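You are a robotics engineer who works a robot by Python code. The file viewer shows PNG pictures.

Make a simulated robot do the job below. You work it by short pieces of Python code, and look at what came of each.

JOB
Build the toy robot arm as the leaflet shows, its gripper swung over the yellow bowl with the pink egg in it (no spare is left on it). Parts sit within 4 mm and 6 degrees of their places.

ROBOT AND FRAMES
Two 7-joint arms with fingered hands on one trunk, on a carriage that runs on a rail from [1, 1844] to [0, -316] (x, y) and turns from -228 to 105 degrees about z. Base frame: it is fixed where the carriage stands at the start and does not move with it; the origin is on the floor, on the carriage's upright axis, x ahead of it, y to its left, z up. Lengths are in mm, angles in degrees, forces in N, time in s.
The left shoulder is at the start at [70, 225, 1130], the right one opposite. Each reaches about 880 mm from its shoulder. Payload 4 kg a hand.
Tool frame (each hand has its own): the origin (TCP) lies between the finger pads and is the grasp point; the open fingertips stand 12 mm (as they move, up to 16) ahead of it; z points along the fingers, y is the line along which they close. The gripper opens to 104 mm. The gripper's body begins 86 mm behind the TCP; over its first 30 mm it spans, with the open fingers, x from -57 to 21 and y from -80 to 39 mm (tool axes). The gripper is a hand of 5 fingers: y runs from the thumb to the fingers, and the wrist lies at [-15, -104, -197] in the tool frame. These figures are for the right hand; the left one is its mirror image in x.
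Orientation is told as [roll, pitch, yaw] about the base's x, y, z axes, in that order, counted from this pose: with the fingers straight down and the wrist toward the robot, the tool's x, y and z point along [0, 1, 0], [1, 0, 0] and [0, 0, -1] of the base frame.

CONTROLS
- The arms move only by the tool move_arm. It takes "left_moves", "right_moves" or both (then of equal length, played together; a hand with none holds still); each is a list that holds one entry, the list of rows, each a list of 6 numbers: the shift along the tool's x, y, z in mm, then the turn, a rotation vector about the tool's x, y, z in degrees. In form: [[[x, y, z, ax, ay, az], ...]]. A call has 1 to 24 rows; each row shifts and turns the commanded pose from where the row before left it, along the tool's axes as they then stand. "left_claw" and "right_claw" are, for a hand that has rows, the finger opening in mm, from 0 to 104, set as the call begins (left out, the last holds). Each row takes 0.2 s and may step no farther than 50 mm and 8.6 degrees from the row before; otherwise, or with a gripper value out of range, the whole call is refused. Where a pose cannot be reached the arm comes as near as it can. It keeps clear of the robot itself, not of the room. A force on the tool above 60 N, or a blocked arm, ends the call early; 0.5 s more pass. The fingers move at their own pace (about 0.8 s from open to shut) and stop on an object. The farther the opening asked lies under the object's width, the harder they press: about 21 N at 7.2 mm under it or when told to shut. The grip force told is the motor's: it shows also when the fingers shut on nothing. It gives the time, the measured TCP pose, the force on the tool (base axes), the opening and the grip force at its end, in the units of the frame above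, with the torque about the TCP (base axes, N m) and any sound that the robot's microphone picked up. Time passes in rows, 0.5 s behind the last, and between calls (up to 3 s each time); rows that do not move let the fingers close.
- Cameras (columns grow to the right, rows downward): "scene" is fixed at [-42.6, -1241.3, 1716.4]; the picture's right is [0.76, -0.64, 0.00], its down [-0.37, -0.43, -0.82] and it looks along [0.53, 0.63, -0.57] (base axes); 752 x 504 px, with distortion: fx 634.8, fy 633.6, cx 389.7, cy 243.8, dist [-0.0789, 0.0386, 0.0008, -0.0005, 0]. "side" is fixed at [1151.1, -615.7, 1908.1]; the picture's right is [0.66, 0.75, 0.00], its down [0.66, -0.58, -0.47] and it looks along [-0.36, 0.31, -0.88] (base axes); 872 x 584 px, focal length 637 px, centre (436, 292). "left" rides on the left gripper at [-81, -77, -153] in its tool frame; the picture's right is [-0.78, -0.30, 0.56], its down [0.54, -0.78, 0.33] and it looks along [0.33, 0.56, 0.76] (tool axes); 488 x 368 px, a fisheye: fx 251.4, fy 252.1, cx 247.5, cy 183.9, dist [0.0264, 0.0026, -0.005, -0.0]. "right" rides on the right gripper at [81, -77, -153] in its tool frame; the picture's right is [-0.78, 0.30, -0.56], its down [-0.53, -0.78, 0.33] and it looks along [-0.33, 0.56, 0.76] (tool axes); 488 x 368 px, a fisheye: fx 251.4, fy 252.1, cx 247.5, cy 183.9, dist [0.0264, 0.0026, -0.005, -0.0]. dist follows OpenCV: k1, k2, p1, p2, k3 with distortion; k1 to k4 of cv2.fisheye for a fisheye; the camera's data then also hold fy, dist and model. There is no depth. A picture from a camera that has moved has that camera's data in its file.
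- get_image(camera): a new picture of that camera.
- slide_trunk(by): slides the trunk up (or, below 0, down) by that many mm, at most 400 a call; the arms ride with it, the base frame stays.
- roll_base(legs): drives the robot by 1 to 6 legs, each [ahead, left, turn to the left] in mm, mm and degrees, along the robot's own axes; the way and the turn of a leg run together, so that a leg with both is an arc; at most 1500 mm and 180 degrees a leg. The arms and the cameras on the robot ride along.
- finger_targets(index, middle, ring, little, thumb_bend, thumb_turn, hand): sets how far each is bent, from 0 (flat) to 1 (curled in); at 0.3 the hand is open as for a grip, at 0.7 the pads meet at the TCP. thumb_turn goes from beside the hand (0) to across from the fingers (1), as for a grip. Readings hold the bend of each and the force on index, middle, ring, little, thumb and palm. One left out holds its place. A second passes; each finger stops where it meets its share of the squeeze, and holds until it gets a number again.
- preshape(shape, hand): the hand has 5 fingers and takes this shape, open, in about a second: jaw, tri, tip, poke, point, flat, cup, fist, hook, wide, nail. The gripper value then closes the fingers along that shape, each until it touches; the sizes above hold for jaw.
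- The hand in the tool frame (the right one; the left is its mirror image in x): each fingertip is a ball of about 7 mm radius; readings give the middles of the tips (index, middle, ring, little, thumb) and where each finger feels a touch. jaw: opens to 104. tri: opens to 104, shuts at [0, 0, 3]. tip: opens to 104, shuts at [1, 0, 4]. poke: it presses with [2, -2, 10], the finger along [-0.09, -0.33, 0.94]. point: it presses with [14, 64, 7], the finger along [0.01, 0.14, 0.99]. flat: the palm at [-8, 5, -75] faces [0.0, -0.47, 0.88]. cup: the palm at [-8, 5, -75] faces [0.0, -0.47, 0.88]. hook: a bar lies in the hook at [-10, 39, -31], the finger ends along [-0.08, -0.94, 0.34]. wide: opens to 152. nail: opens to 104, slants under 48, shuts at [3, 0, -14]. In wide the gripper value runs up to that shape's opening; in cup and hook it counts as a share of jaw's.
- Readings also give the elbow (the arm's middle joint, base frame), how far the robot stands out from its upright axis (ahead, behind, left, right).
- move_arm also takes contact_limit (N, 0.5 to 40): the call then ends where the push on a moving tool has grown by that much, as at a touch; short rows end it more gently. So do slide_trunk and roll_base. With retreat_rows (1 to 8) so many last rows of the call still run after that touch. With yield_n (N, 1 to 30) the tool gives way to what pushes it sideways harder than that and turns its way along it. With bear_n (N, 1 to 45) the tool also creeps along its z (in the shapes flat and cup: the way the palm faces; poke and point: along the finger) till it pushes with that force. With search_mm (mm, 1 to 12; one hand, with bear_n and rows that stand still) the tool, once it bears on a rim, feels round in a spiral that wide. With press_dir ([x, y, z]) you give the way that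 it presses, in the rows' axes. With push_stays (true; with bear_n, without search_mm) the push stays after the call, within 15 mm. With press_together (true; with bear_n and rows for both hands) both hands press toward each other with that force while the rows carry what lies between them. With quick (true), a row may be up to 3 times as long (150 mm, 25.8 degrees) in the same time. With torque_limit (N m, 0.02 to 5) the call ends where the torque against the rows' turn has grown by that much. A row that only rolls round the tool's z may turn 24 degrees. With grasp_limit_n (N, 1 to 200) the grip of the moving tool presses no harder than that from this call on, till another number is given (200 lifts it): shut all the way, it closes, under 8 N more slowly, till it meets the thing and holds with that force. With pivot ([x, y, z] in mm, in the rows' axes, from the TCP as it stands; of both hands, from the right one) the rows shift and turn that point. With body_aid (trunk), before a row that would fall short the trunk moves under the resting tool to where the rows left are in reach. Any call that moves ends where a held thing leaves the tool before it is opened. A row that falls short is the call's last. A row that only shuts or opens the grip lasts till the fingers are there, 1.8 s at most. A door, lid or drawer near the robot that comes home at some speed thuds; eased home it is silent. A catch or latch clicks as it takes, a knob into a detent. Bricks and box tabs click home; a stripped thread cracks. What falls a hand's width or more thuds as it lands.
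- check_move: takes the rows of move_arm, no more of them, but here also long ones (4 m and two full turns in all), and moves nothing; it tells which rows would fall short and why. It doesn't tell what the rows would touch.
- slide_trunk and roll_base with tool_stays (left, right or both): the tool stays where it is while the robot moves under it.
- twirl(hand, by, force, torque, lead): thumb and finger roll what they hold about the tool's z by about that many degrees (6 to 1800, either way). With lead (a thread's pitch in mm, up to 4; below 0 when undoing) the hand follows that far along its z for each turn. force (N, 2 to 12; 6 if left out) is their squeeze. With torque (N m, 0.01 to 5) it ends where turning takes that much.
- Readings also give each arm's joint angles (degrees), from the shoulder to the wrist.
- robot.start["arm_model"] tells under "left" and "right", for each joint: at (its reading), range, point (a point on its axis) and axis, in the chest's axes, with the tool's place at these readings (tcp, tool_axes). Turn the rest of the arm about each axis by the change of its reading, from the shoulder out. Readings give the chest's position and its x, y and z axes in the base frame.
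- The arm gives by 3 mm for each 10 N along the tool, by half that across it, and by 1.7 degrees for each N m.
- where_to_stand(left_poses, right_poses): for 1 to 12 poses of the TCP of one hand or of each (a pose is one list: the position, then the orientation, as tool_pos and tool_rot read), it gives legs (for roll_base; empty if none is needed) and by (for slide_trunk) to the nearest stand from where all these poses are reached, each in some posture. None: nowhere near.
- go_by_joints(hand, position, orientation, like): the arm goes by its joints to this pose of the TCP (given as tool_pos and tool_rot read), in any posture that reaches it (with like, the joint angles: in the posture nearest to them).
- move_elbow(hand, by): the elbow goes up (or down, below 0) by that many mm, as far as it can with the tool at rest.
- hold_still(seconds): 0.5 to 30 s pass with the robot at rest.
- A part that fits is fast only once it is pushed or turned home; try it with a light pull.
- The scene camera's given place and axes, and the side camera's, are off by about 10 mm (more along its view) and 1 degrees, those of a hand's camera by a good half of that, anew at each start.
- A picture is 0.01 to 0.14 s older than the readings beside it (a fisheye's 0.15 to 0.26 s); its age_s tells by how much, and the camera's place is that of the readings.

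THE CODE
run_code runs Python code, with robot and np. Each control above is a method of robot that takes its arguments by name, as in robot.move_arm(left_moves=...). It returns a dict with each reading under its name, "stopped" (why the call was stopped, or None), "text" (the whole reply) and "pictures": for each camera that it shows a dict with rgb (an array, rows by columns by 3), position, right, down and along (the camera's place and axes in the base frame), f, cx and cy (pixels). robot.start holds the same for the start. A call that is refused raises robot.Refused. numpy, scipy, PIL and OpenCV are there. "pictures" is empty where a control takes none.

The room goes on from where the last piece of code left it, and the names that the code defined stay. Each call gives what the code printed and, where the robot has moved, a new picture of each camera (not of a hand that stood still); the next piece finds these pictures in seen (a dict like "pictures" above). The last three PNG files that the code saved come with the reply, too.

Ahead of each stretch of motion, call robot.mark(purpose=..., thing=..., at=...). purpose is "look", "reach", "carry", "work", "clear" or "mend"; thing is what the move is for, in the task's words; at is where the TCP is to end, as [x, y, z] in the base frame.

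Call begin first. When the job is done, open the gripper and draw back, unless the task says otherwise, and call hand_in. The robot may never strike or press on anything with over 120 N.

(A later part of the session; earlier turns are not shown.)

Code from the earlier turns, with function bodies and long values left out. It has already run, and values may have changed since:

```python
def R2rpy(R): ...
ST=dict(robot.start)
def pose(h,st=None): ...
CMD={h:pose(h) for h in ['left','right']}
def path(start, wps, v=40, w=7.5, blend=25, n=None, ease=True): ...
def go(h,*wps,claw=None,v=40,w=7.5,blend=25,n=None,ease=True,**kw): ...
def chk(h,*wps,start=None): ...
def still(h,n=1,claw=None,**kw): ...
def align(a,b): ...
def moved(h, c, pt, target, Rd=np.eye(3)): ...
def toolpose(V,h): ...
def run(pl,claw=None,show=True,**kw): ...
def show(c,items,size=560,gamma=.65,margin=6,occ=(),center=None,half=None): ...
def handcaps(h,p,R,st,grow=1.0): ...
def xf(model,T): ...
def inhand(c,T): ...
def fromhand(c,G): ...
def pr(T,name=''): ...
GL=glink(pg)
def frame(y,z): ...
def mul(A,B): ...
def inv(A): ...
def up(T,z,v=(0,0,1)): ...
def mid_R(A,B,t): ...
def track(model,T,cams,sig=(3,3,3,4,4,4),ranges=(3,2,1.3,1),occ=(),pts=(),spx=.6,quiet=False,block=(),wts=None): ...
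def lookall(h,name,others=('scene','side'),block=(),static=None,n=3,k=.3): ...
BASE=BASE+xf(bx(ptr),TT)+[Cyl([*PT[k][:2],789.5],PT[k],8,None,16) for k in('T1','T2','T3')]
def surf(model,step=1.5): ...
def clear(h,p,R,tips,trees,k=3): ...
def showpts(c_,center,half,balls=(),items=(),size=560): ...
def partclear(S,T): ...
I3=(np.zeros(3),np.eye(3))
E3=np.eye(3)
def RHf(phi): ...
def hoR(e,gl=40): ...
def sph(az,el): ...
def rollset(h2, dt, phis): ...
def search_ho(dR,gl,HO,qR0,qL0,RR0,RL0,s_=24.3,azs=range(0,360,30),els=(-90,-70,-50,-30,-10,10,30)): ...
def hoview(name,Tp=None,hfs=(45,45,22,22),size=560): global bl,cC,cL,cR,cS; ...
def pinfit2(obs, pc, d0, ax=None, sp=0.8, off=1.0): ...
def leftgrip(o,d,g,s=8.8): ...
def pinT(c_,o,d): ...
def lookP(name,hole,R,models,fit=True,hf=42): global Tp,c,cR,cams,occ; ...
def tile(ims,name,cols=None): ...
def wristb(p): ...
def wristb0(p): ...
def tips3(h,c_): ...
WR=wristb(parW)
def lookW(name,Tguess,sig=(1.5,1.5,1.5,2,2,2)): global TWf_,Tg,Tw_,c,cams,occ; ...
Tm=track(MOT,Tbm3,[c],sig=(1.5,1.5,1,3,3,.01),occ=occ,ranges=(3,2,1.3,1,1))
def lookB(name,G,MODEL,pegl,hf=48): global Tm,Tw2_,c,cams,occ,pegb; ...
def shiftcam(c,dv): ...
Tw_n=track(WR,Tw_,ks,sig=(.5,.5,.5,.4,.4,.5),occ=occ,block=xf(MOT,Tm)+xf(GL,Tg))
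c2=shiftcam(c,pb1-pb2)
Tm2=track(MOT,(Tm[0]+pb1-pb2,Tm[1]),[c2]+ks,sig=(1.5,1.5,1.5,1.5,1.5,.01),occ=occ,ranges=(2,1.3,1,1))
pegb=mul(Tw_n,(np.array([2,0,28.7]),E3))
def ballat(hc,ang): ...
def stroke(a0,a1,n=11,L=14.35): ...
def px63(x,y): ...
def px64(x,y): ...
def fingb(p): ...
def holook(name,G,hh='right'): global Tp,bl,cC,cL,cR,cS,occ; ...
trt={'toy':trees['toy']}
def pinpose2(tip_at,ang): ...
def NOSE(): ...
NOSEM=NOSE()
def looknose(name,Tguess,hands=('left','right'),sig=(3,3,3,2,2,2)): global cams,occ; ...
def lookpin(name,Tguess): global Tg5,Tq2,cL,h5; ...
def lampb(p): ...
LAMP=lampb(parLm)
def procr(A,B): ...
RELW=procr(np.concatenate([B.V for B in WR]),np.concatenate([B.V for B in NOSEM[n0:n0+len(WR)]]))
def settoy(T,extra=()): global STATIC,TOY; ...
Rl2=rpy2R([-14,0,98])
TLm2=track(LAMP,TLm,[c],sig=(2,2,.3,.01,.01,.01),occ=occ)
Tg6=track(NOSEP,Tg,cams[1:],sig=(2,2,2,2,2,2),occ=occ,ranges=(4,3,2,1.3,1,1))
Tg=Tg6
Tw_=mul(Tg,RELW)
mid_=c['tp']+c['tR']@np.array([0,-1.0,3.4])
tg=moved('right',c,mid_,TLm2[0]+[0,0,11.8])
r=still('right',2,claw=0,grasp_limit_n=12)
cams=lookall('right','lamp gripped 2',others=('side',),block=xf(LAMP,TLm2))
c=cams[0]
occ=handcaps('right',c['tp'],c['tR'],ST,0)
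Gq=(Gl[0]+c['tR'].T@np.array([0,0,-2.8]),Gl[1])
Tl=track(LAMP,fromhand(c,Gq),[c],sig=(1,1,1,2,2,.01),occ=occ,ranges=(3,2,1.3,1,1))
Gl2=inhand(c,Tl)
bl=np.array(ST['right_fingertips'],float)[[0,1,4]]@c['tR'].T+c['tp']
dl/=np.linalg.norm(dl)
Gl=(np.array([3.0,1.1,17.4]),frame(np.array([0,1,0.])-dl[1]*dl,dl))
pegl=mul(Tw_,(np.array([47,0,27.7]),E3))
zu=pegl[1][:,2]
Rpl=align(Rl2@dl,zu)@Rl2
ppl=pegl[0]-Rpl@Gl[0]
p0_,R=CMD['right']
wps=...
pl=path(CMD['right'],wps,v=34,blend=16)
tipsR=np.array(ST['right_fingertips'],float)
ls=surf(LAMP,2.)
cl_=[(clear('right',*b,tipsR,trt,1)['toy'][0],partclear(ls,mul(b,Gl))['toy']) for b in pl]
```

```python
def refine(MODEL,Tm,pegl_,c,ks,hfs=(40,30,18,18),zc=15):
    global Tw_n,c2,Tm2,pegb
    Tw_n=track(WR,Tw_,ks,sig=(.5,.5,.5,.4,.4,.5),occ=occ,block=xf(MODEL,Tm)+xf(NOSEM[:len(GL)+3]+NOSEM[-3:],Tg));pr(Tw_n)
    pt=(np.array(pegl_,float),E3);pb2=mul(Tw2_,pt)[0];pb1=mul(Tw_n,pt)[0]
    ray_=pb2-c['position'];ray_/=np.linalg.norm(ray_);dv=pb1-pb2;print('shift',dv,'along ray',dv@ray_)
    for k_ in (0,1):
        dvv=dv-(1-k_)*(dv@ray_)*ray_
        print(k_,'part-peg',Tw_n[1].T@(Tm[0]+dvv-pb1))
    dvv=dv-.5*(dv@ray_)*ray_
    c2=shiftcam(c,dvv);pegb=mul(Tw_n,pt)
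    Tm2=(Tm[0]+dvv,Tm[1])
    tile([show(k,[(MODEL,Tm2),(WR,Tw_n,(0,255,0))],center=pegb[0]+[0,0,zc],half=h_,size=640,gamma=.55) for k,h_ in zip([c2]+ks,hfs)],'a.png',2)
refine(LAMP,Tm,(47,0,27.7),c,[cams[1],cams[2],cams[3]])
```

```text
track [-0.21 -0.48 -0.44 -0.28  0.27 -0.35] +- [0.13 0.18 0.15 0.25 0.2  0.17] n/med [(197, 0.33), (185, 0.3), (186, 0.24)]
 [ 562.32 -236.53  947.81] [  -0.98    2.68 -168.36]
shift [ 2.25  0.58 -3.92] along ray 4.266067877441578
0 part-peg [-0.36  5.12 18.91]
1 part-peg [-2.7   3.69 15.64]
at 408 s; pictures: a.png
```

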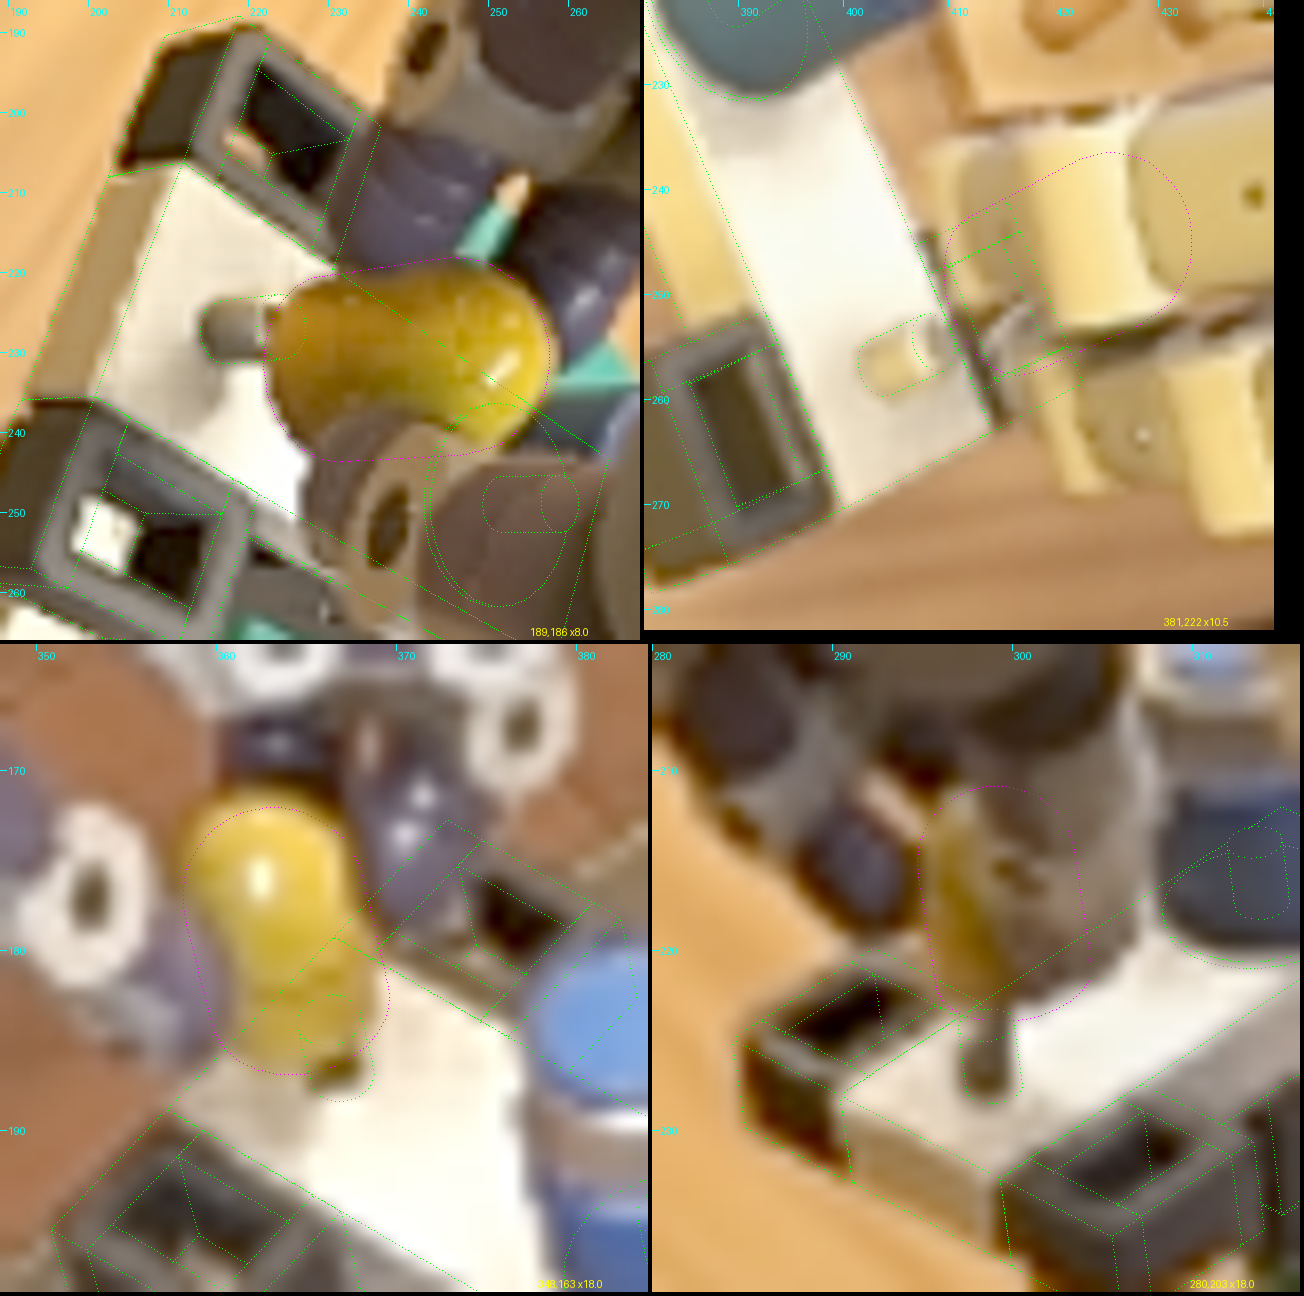

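```python
Tw_=Tw_n;zu=pegb[1][:,2]
dlt=pegb[1]@(np.array([0,0,11.5])-np.array([-1.3,4.5,17.6]))
tg=(CMD['right'][0]+dlt,CMD['right'][1])
run({'right':path(CMD['right'],[tg],n=2)})
lookB('lamp over peg 2',Gl,LAMP,(47,0,27.7),hf=40)
refine(LAMP,Tm,(47,0,27.7),c,[cams[1],cams[2],cams[3]])
```

```text
t 408.4 right [513.0, -248.3, 1002.4] [-17.0, -0.1, 97.6] F [-0.4, -0.6, -0.1] M [-0.01, 0.0, 0.02] w 11.6 gf 12.1 ff [4.8, 6.3, 0.1, 0.1, 10.8, 0.0]
reloc2 [ 0.5  -0.09  0.96  0.06 -0.11 -0.08] n 611 scores [150, 142, 140, 140, 131]
reloc2 [ 0.87 -1.2  -1.31  0.11  0.29  0.09] n 940 scores [455, 454, 454, 454, 453]
seen-cmd [ 3.16 -3.77  1.19]
track [ 0.67 -0.03  0.41 -0.79 -0.64 -0.  ] +- [0.57 0.58 0.75 2.2  2.61 0.01] n/med [(11, 0.14)]
track [-1.11  0.74  1.81  0.09 -0.03 -0.42] +- [0.29 0.35 0.5  0.24 0.31 0.21] n/med [(242, 0.33)]
 [ 561.21 -235.78  949.62] [  -1.06    2.72 -168.78]
part-peg [-2.65  1.33 10.78] [ 0.01 -0.02  1.  ]
track [ 0.   -0.06 -0.13 -0.06  0.1  -0.04] +- [0.13 0.19 0.15 0.27 0.21 0.18] n/med [(157, 0.29), (164, 0.27), (161, 0.22)]
 [ 562.32 -236.58  947.68] [  -0.94    2.57 -168.4 ]
shift [ 1.23 -1.05 -1.81] along ray 1.4790606602034255
0 part-peg [-1.78  1.85 11.91]
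1 part-peg [-2.61  1.37 10.79]
at 408 s; pictures: scene, right, side, a.png
```

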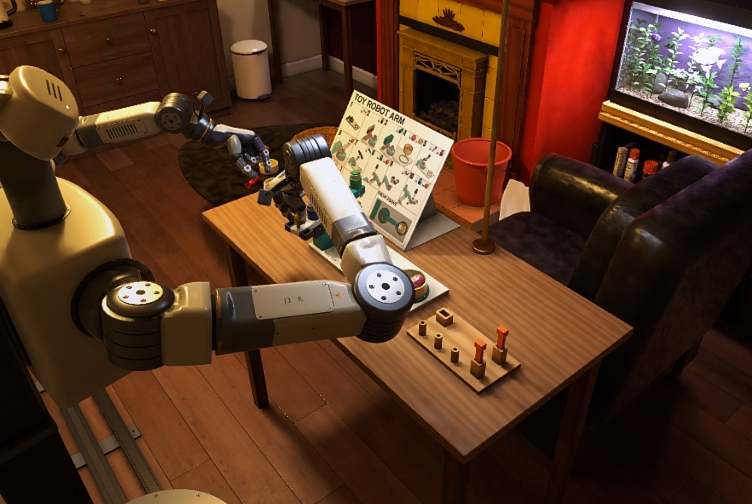

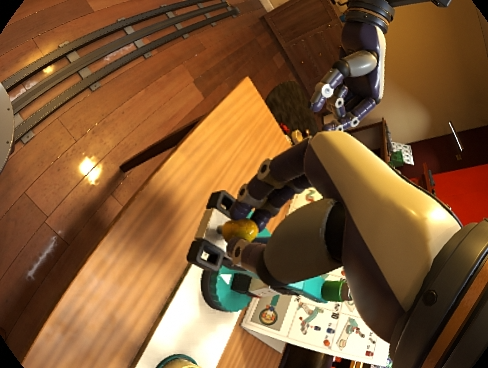

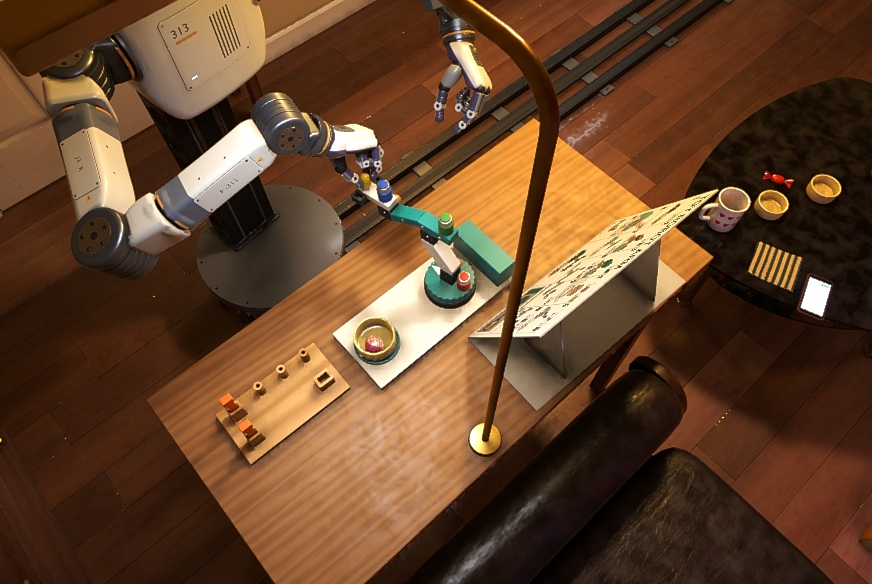

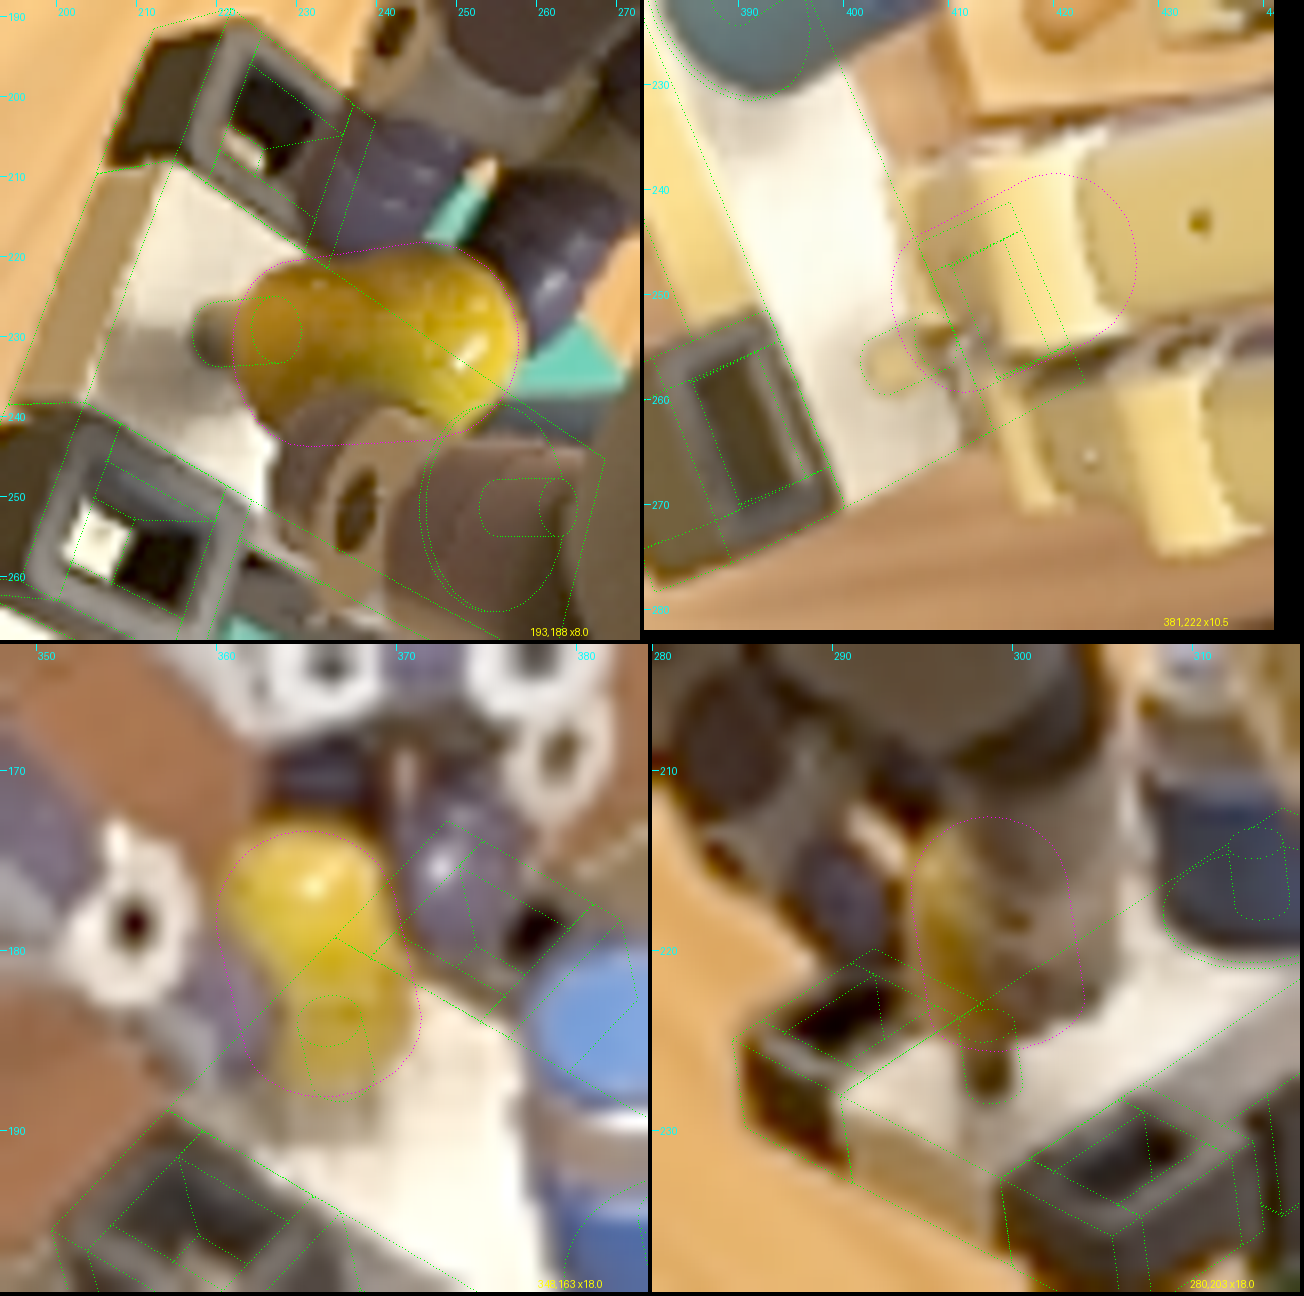

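```python
Tw_=Tw_n;zu=pegb[1][:,2]
def mpose(h,n=4): return np.mean([toolpose({'st':ST,h:robot.get_image(camera=h)['pictures'][h]},h)[0] for _ in range(1)],0)
pA_=pose('right')[0]
dlt=pegb[1]@np.array([2.0,-1.6,-.3]);print(dlt)
tg=(CMD['right'][0]+dlt,CMD['right'][1])
run({'right':[tg]})
print('moved',pose('right')[0]-pA_)
lookB('lamp over peg 3',Gl,LAMP,(47,0,27.7),hf=40)
refine(LAMP,Tm,(47,0,27.7),c,[cams[1],cams[2],cams[3]])
```

```text
[-2.27  1.17 -0.36]
t 408.9 right [508.9, -246.5, 1002.5] [-17.0, -0.1, 97.7] F [-0.7, -0.5, -0.9] M [0.0, 0.02, 0.01] w 11.6 gf 12.2 ff [4.7, 6.4, 0.1, 0.0, 10.9, 0.0]
moved [-4.1  1.8  0.1]
reloc2 [ 2.24  0.82  0.42 -0.08 -0.12 -0.13] n 614 scores [142, 140, 131, 113, 88]
reloc2 [ 1.06 -1.06 -1.31  0.13  0.29  0.08] n 951 scores [460, 460, 460, 460, 460]
seen-cmd [ 2.86 -2.65  1.08]
track [ 0.67 -0.16  0.39 -1.   -0.65 -0.  ] +- [0.57 0.59 0.75 2.21 2.59 0.01] n/med [(10, 0.17)]
track [-2.    1.11  2.56 -0.2   0.09 -0.12] +- [0.31 0.41 0.52 0.28 0.31 0.25] n/med [(227, 0.29)]
 [ 560.32 -235.48  950.23] [  -0.76    2.44 -168.51]
part-peg [-1.12 -0.8   9.48] [ 0.01 -0.02  1.  ]
track [-0.07 -0.06 -0.01 -0.03  0.07 -0.05] +- [0.13 0.18 0.15 0.27 0.2  0.18] n/med [(150, 0.29), (184, 0.3), (162, 0.22)]
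 [ 562.25 -236.64  947.67] [  -0.92    2.5  -168.44]
shift [ 1.93 -1.3  -2.61] along ray 2.328922715172771
0 part-peg [ 0.2  -0.08 11.24]
1 part-peg [-1.13 -0.82  9.48]
at 409 s; pictures: scene, right, side, a.png
```

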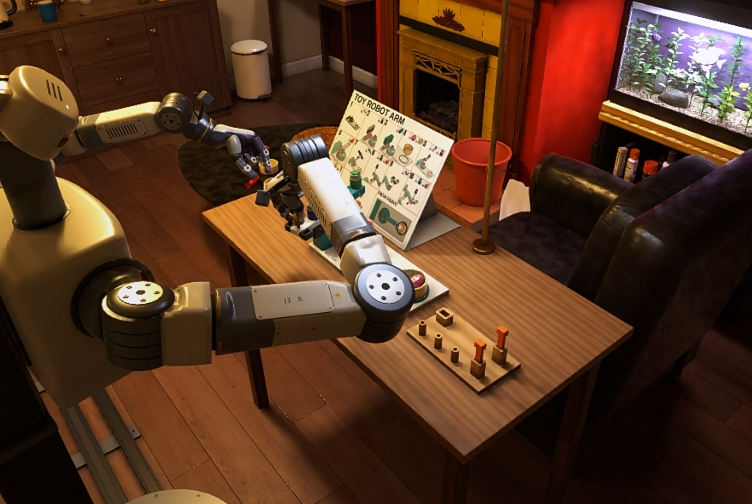

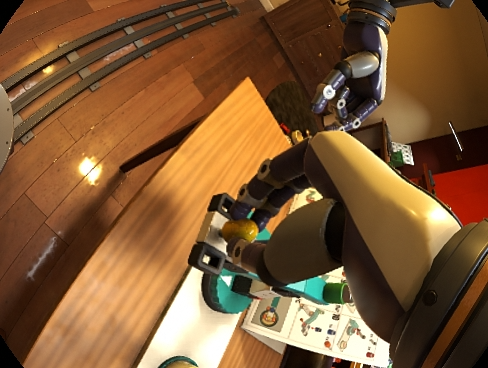

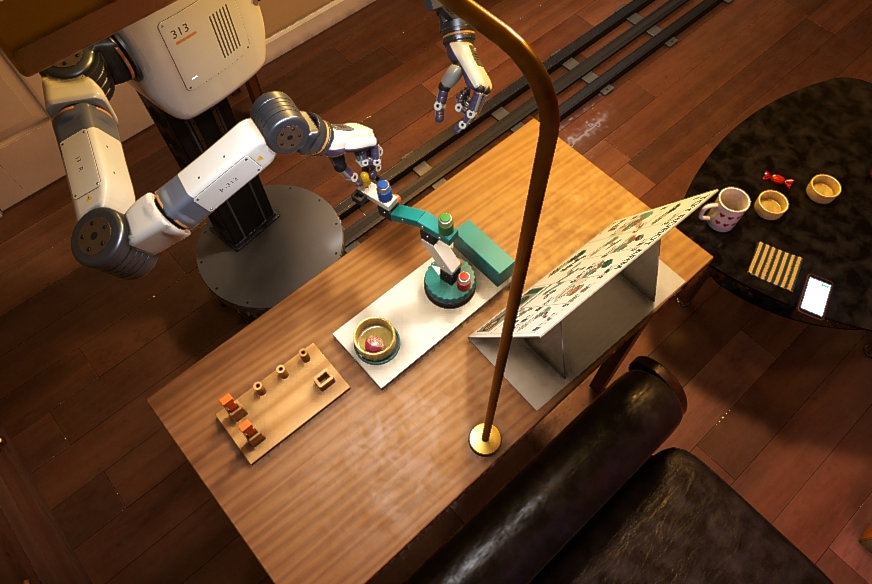

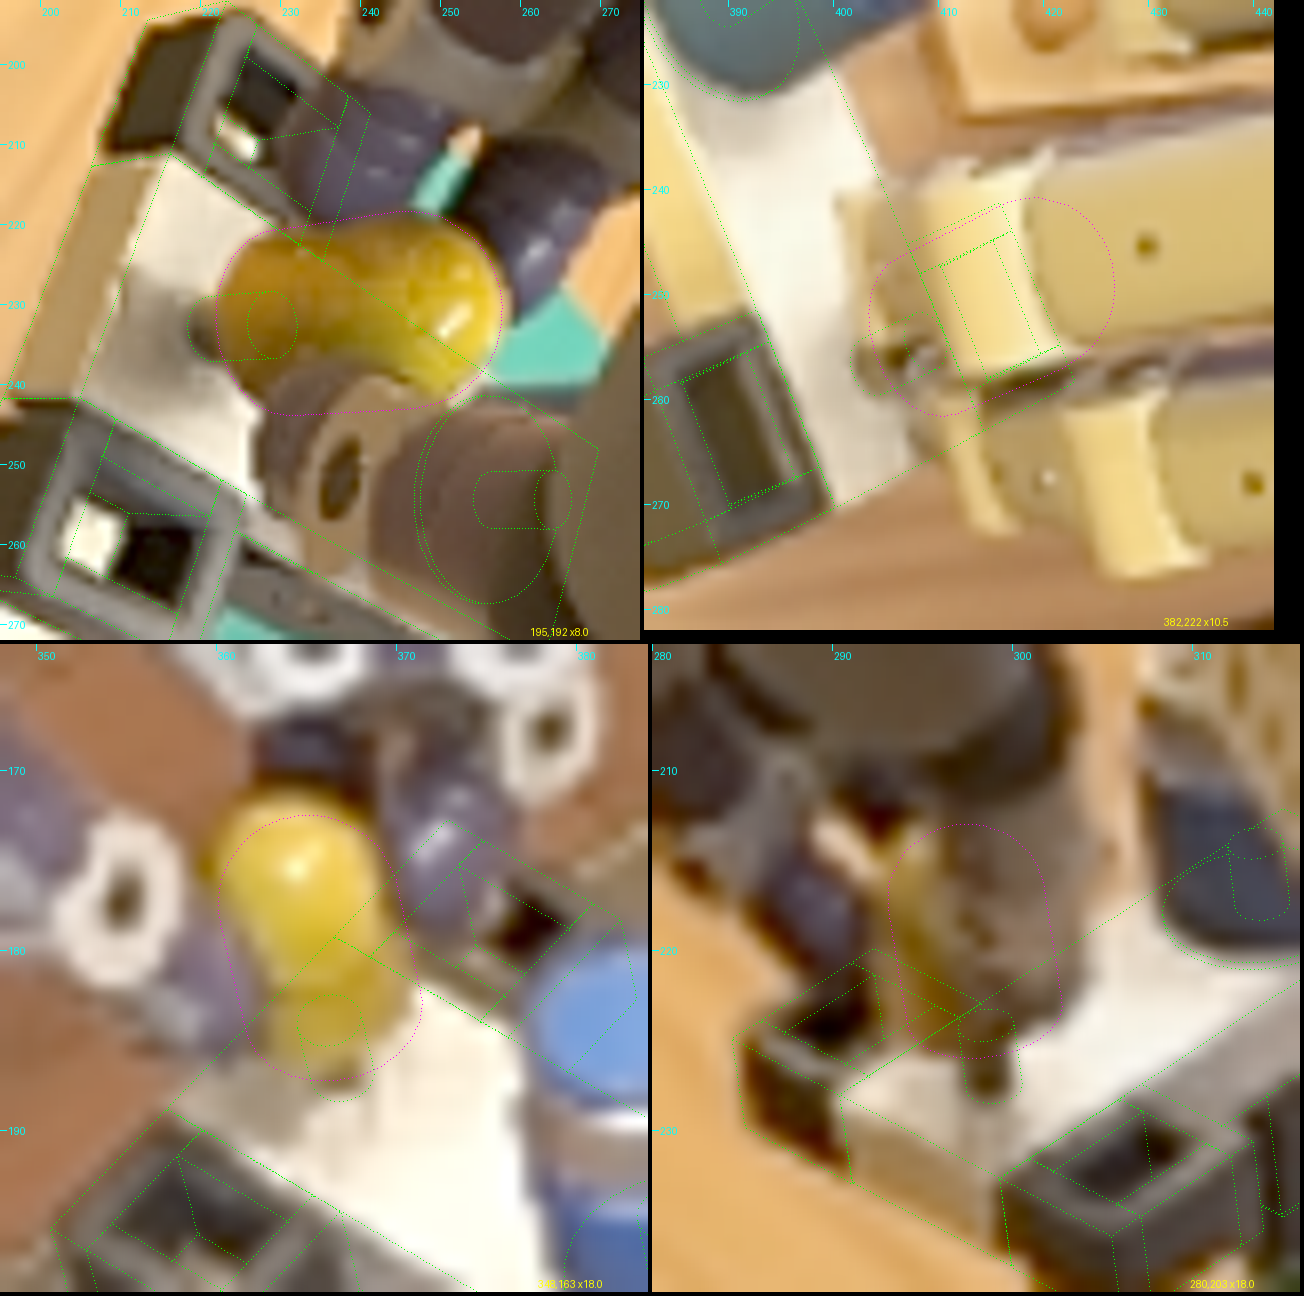

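```python
Tw_=Tw_n;zu=pegb[1][:,2]
tg=(CMD['right'][0]+pegb[1]@np.array([-.5,0,0]),CMD['right'][1]);pA_=pose('right')[0]
robot.mark(purpose='work',thing='yellow lamp',at=list(map(float,tg[0]-11.5*zu)))
r=run({'right':[up(tg,-z,zu) for z in (1.2,2.4,3.6,5,7,9,11,12.5,13.8,15)]},contact_limit=6)
print(r.get('heard'),pegb[1].T@(pose('right')[0]-pA_),r['right_fingertips'],r['right_touch'])
lookB('lamp on',Gl,LAMP,(47,0,27.7),hf=40)
refine(LAMP,Tm,(47,0,27.7),c,[cams[1],cams[2],cams[3]],zc=10)
```

```text
STOPPED: stopped in row 10 (right hand): the force on the tool changed by as much as was asked; the commanded pose now lies on the row's line, as far along as the tool got
t 411.6 right [511.6, -245.3, 989.2] [-17.0, -0.1, 97.7] F [-0.6, -0.2, 3.3] M [0.0, -0.01, 0.01] w 11.9 gf 11.7 ff [5.7, 6.7, 0.0, 0.1, 11.5, 0.0]
None [ -2.3   -0.42 -13.42] [[8.8, 11.9, 3.9], [-8.3, 11.2, 4.4], [-25.1, -3.6, -66.9], [-36.5, -5.0, -71.1], [-0.2, -14.2, 2.8]] [[5.9, 8.2, 4.0], [-6.4, 7.9, 3.1], None, None, [-0.3, -8.4, 3.4]]
reloc2 [ 1.04  1.3   2.55  0.09  0.44 -0.17] n 609 scores [149, 145, 144, 143, 132]
reloc2 [ 3.49 -1.67 -0.11  0.11  0.74  0.15] n 899 scores [380, 380, 378, 378, 370]
seen-cmd [ 2.5  -1.61  3.23]
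track [ 0.42 -0.02  0.46 -1.14  0.23 -0.  ] +- [0.58 0.61 0.75 2.14 2.54 0.01] n/med [(12, 0.22)]
track [-0.41  2.38 -0.16 -0.06  0.26  0.07] +- [0.36 0.44 0.62 0.31 0.32 0.27] n/med [(178, 0.3)]
 [ 561.84 -234.26  947.51] [  -0.92    2.24 -168.38]
part-peg [ 0.49 -1.57  1.98] [-0.01 -0.01  1.  ]
track [-0.18  0.07 -0.82 -0.01 -0.89 -0.45] +- [0.15 0.19 0.16 0.29 0.22 0.19] n/med [(126, 0.54), (145, 0.22), (153, 0.28)]
 [ 562.06 -236.57  946.85] [  -0.74    3.37 -168.88]
shift [-0.38 -1.91 -1.62] along ray 0.0737050688697826
0 part-peg [ 0.51 -1.53  2.05]
1 part-peg [ 0.47 -1.56  1.99]
at 412 s; pictures: scene, right, side, a.png
```

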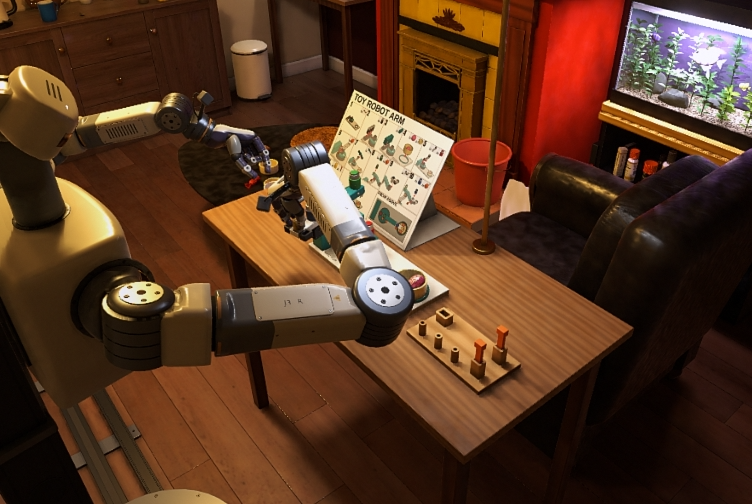

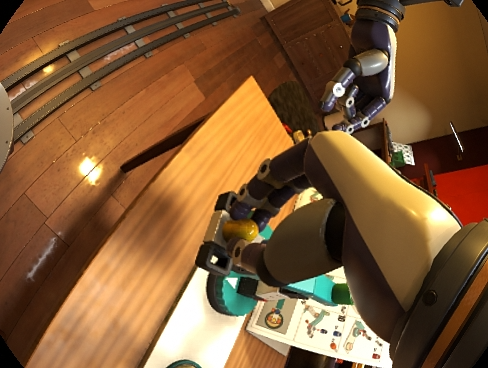

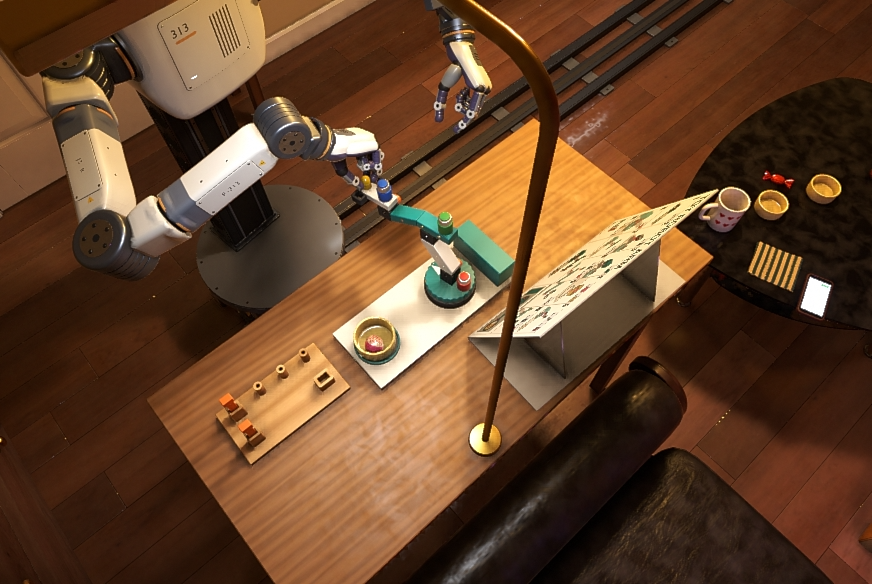

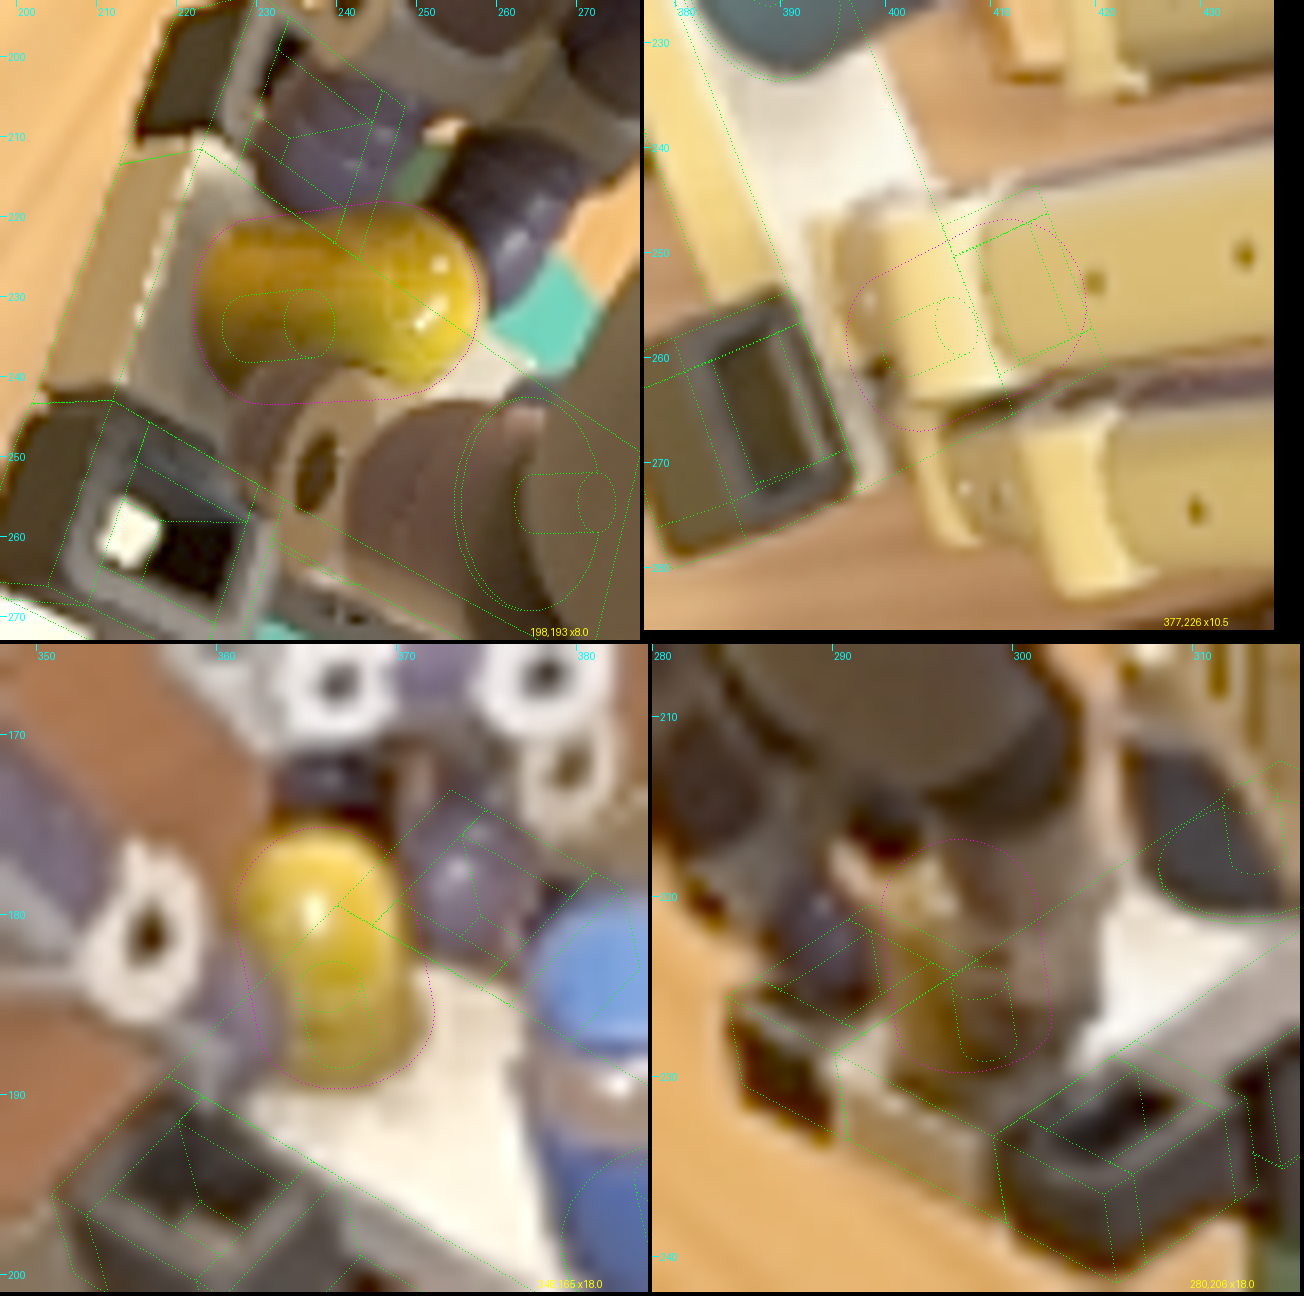

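```python
tg=CMD['right'];pA_=pose('right')[0];print(tg[0]-pA_)
r=run({'right':[up(tg,-z,zu) for z in (.8,1.6,2.3,3,3.6,3.6)]},contact_limit=5.5)
print(r.get('heard'),pegb[1].T@(pose('right')[0]-pA_),r['right_fingertips'],r['right_touch'])
Tg7=looknose('lamp pressed',Tg)
ims=[show(k,[(BASE,I3,(255,0,255)),(NOSEM,Tg7,(0,255,0))],center=np.array(ce_,float),half=hf,size=900,gamma=.7) for k,ce_,hf in ((cams[0],[620,-200,900],100),(cams[2],[640,-260,880],90))]
tile(ims,'a.png')
```

```text
[-2.45  2.5  -0.04]
t 413.0 right [508.1, -245.7, 986.4] [-17.1, -0.2, 97.8] F [-0.9, -1.0, 6.3] M [0.01, 0.02, -0.01] w 11.7 gf 12.4 ff [6.9, 7.3, 0.1, 0.1, 12.3, 0.0]
None [ 3.67 -0.25 -2.59] [[8.0, 10.4, 3.7], [-8.3, 11.2, 4.4], [-25.1, -3.6, -66.9], [-36.5, -5.0, -71.1], [-0.9, -13.8, 2.7]] [[5.3, 8.4, 5.5], [-6.6, 8.0, 3.0], None, None, [-1.2, -8.3, 3.2]]
reloc2 [ 1.2  -0.09 -0.15  0.07  0.25 -0.06] n 385 scores [176, 176, 175, 174, 174]
reloc2 [ 0.69  0.65  0.97  0.1  -0.15 -0.08] n 470 scores [106, 105, 105, 104, 102]
track [-2.05 -0.37 -0.2  -0.83 -1.85 -0.58] +- [0.06 0.1  0.08 0.12 0.05 0.04] n/med [(566, 0.36), (178, 0.44), (643, 0.38), (418, 0.29)]
 [ 658.24 -216.44  954.83] [  -0.02    3.61 -168.94]
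at 413 s; pictures: scene, side, a.png
```

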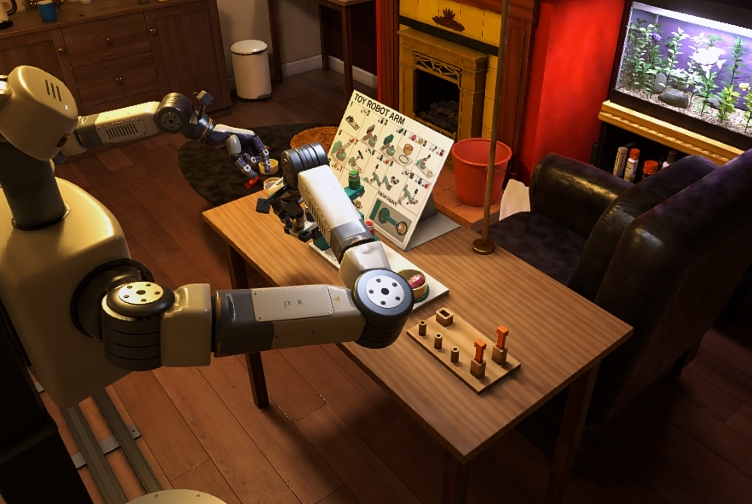

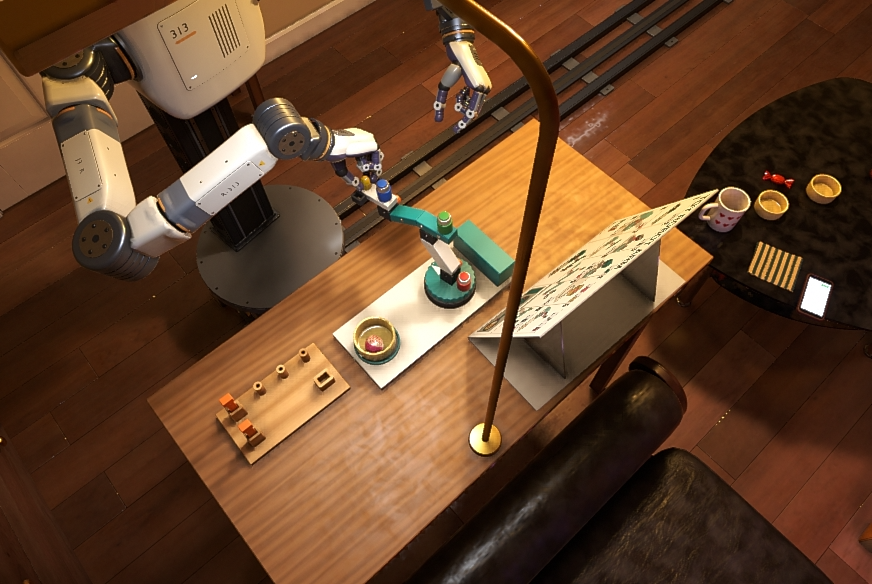

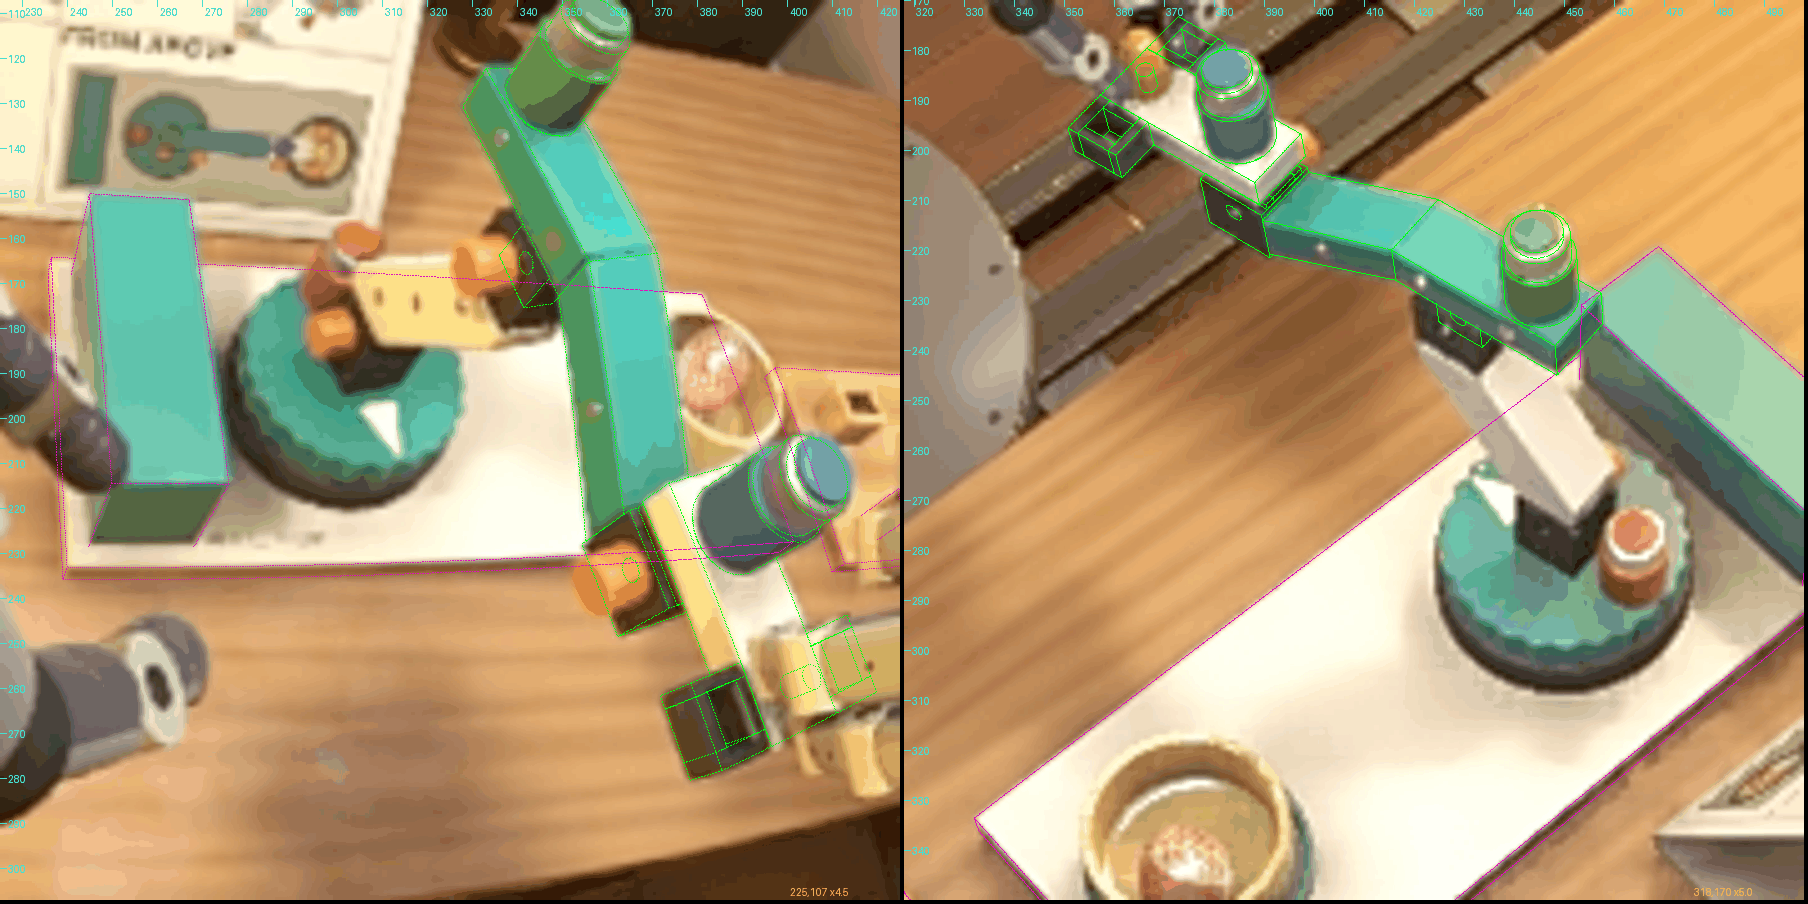

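```python
cLf,c,cS,cC=cams
Tw8=track(WR,mul(Tg7,RELW),[cLf,cS,cC],sig=(1,1,1,1.5,2,1),occ=occ,block=xf(LAMP,fromhand(c,Gl))+xf(NOSEM[:len(GL)+3]+NOSEM[-3:],Tg7));pr(Tw8);pr(mul(inv(Tg7),Tw8))
Tw9=track(WR,Tw8,[c],sig=(2,2,2,.3,.3,.3),occ=handcaps('right',c['tp'],c['tR'],ST,1),block=xf(LAMP,fromhand(c,Gl)))
pt=(np.array([47,0,27.7]),E3)
c2=shiftcam(c,mul(Tw8,pt)[0]-mul(Tw9,pt)[0])
Tl=track(LAMP,fromhand(c2,Gl),[c2,cS],sig=(1,1,1.5,3,3,.01),occ=handcaps('right',c2['tp'],c2['tR'],ST,0),ranges=(2,1.3,1,1))
pg=mul(Tw8,pt);print('lamp rel peg',pg[1].T@(Tl[0]-pg[0]),np.degrees(pg[1].T@Tl[1][:,2]))
seat=(pg[0],pg[1])
tile([show(k,[(LAMP,seat,(255,0,0)),(WR,Tw8,(0,255,0))],center=pg[0]+[0,0,10],half=h_,size=640,gamma=.5) for k,h_ in zip([c2,cS,cC],(30,14,14))]+[show(k,[],center=pg[0]+[0,0,10],half=h_,size=640,gamma=.5) for k,h_ in zip([c2,cS,cC],(30,14,14))],'a.png',3)
```

```text
track [ 0.29 -1.08 -0.69 -1.29 -0.13  0.18] +- [0.18 0.26 0.19 0.43 0.31 0.22] n/med [(106, 0.32), (138, 0.23), (124, 0.23)]
 [ 560.83 -236.62  944.48] [   1.29    4.51 -168.24]
 [99.92  1.13 -4.08] [1.27 0.91 0.7 ]
track [-1.74  0.57  2.56  0.03  0.27 -0.51] +- [0.36 0.36 0.58 0.23 0.26 0.2 ] n/med [(192, 0.35)]
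track [-0.48 -0.93  2.53  0.35  0.08 -0.  ] +- [0.39 0.44 0.32 1.7  1.83 0.01] n/med [(19, 0.16), (24, 0.35)]
lamp rel peg [ 0.14 -0.48  1.48] [-1.61  2.87 57.2 ]
at 413 s; pictures: a.png
```

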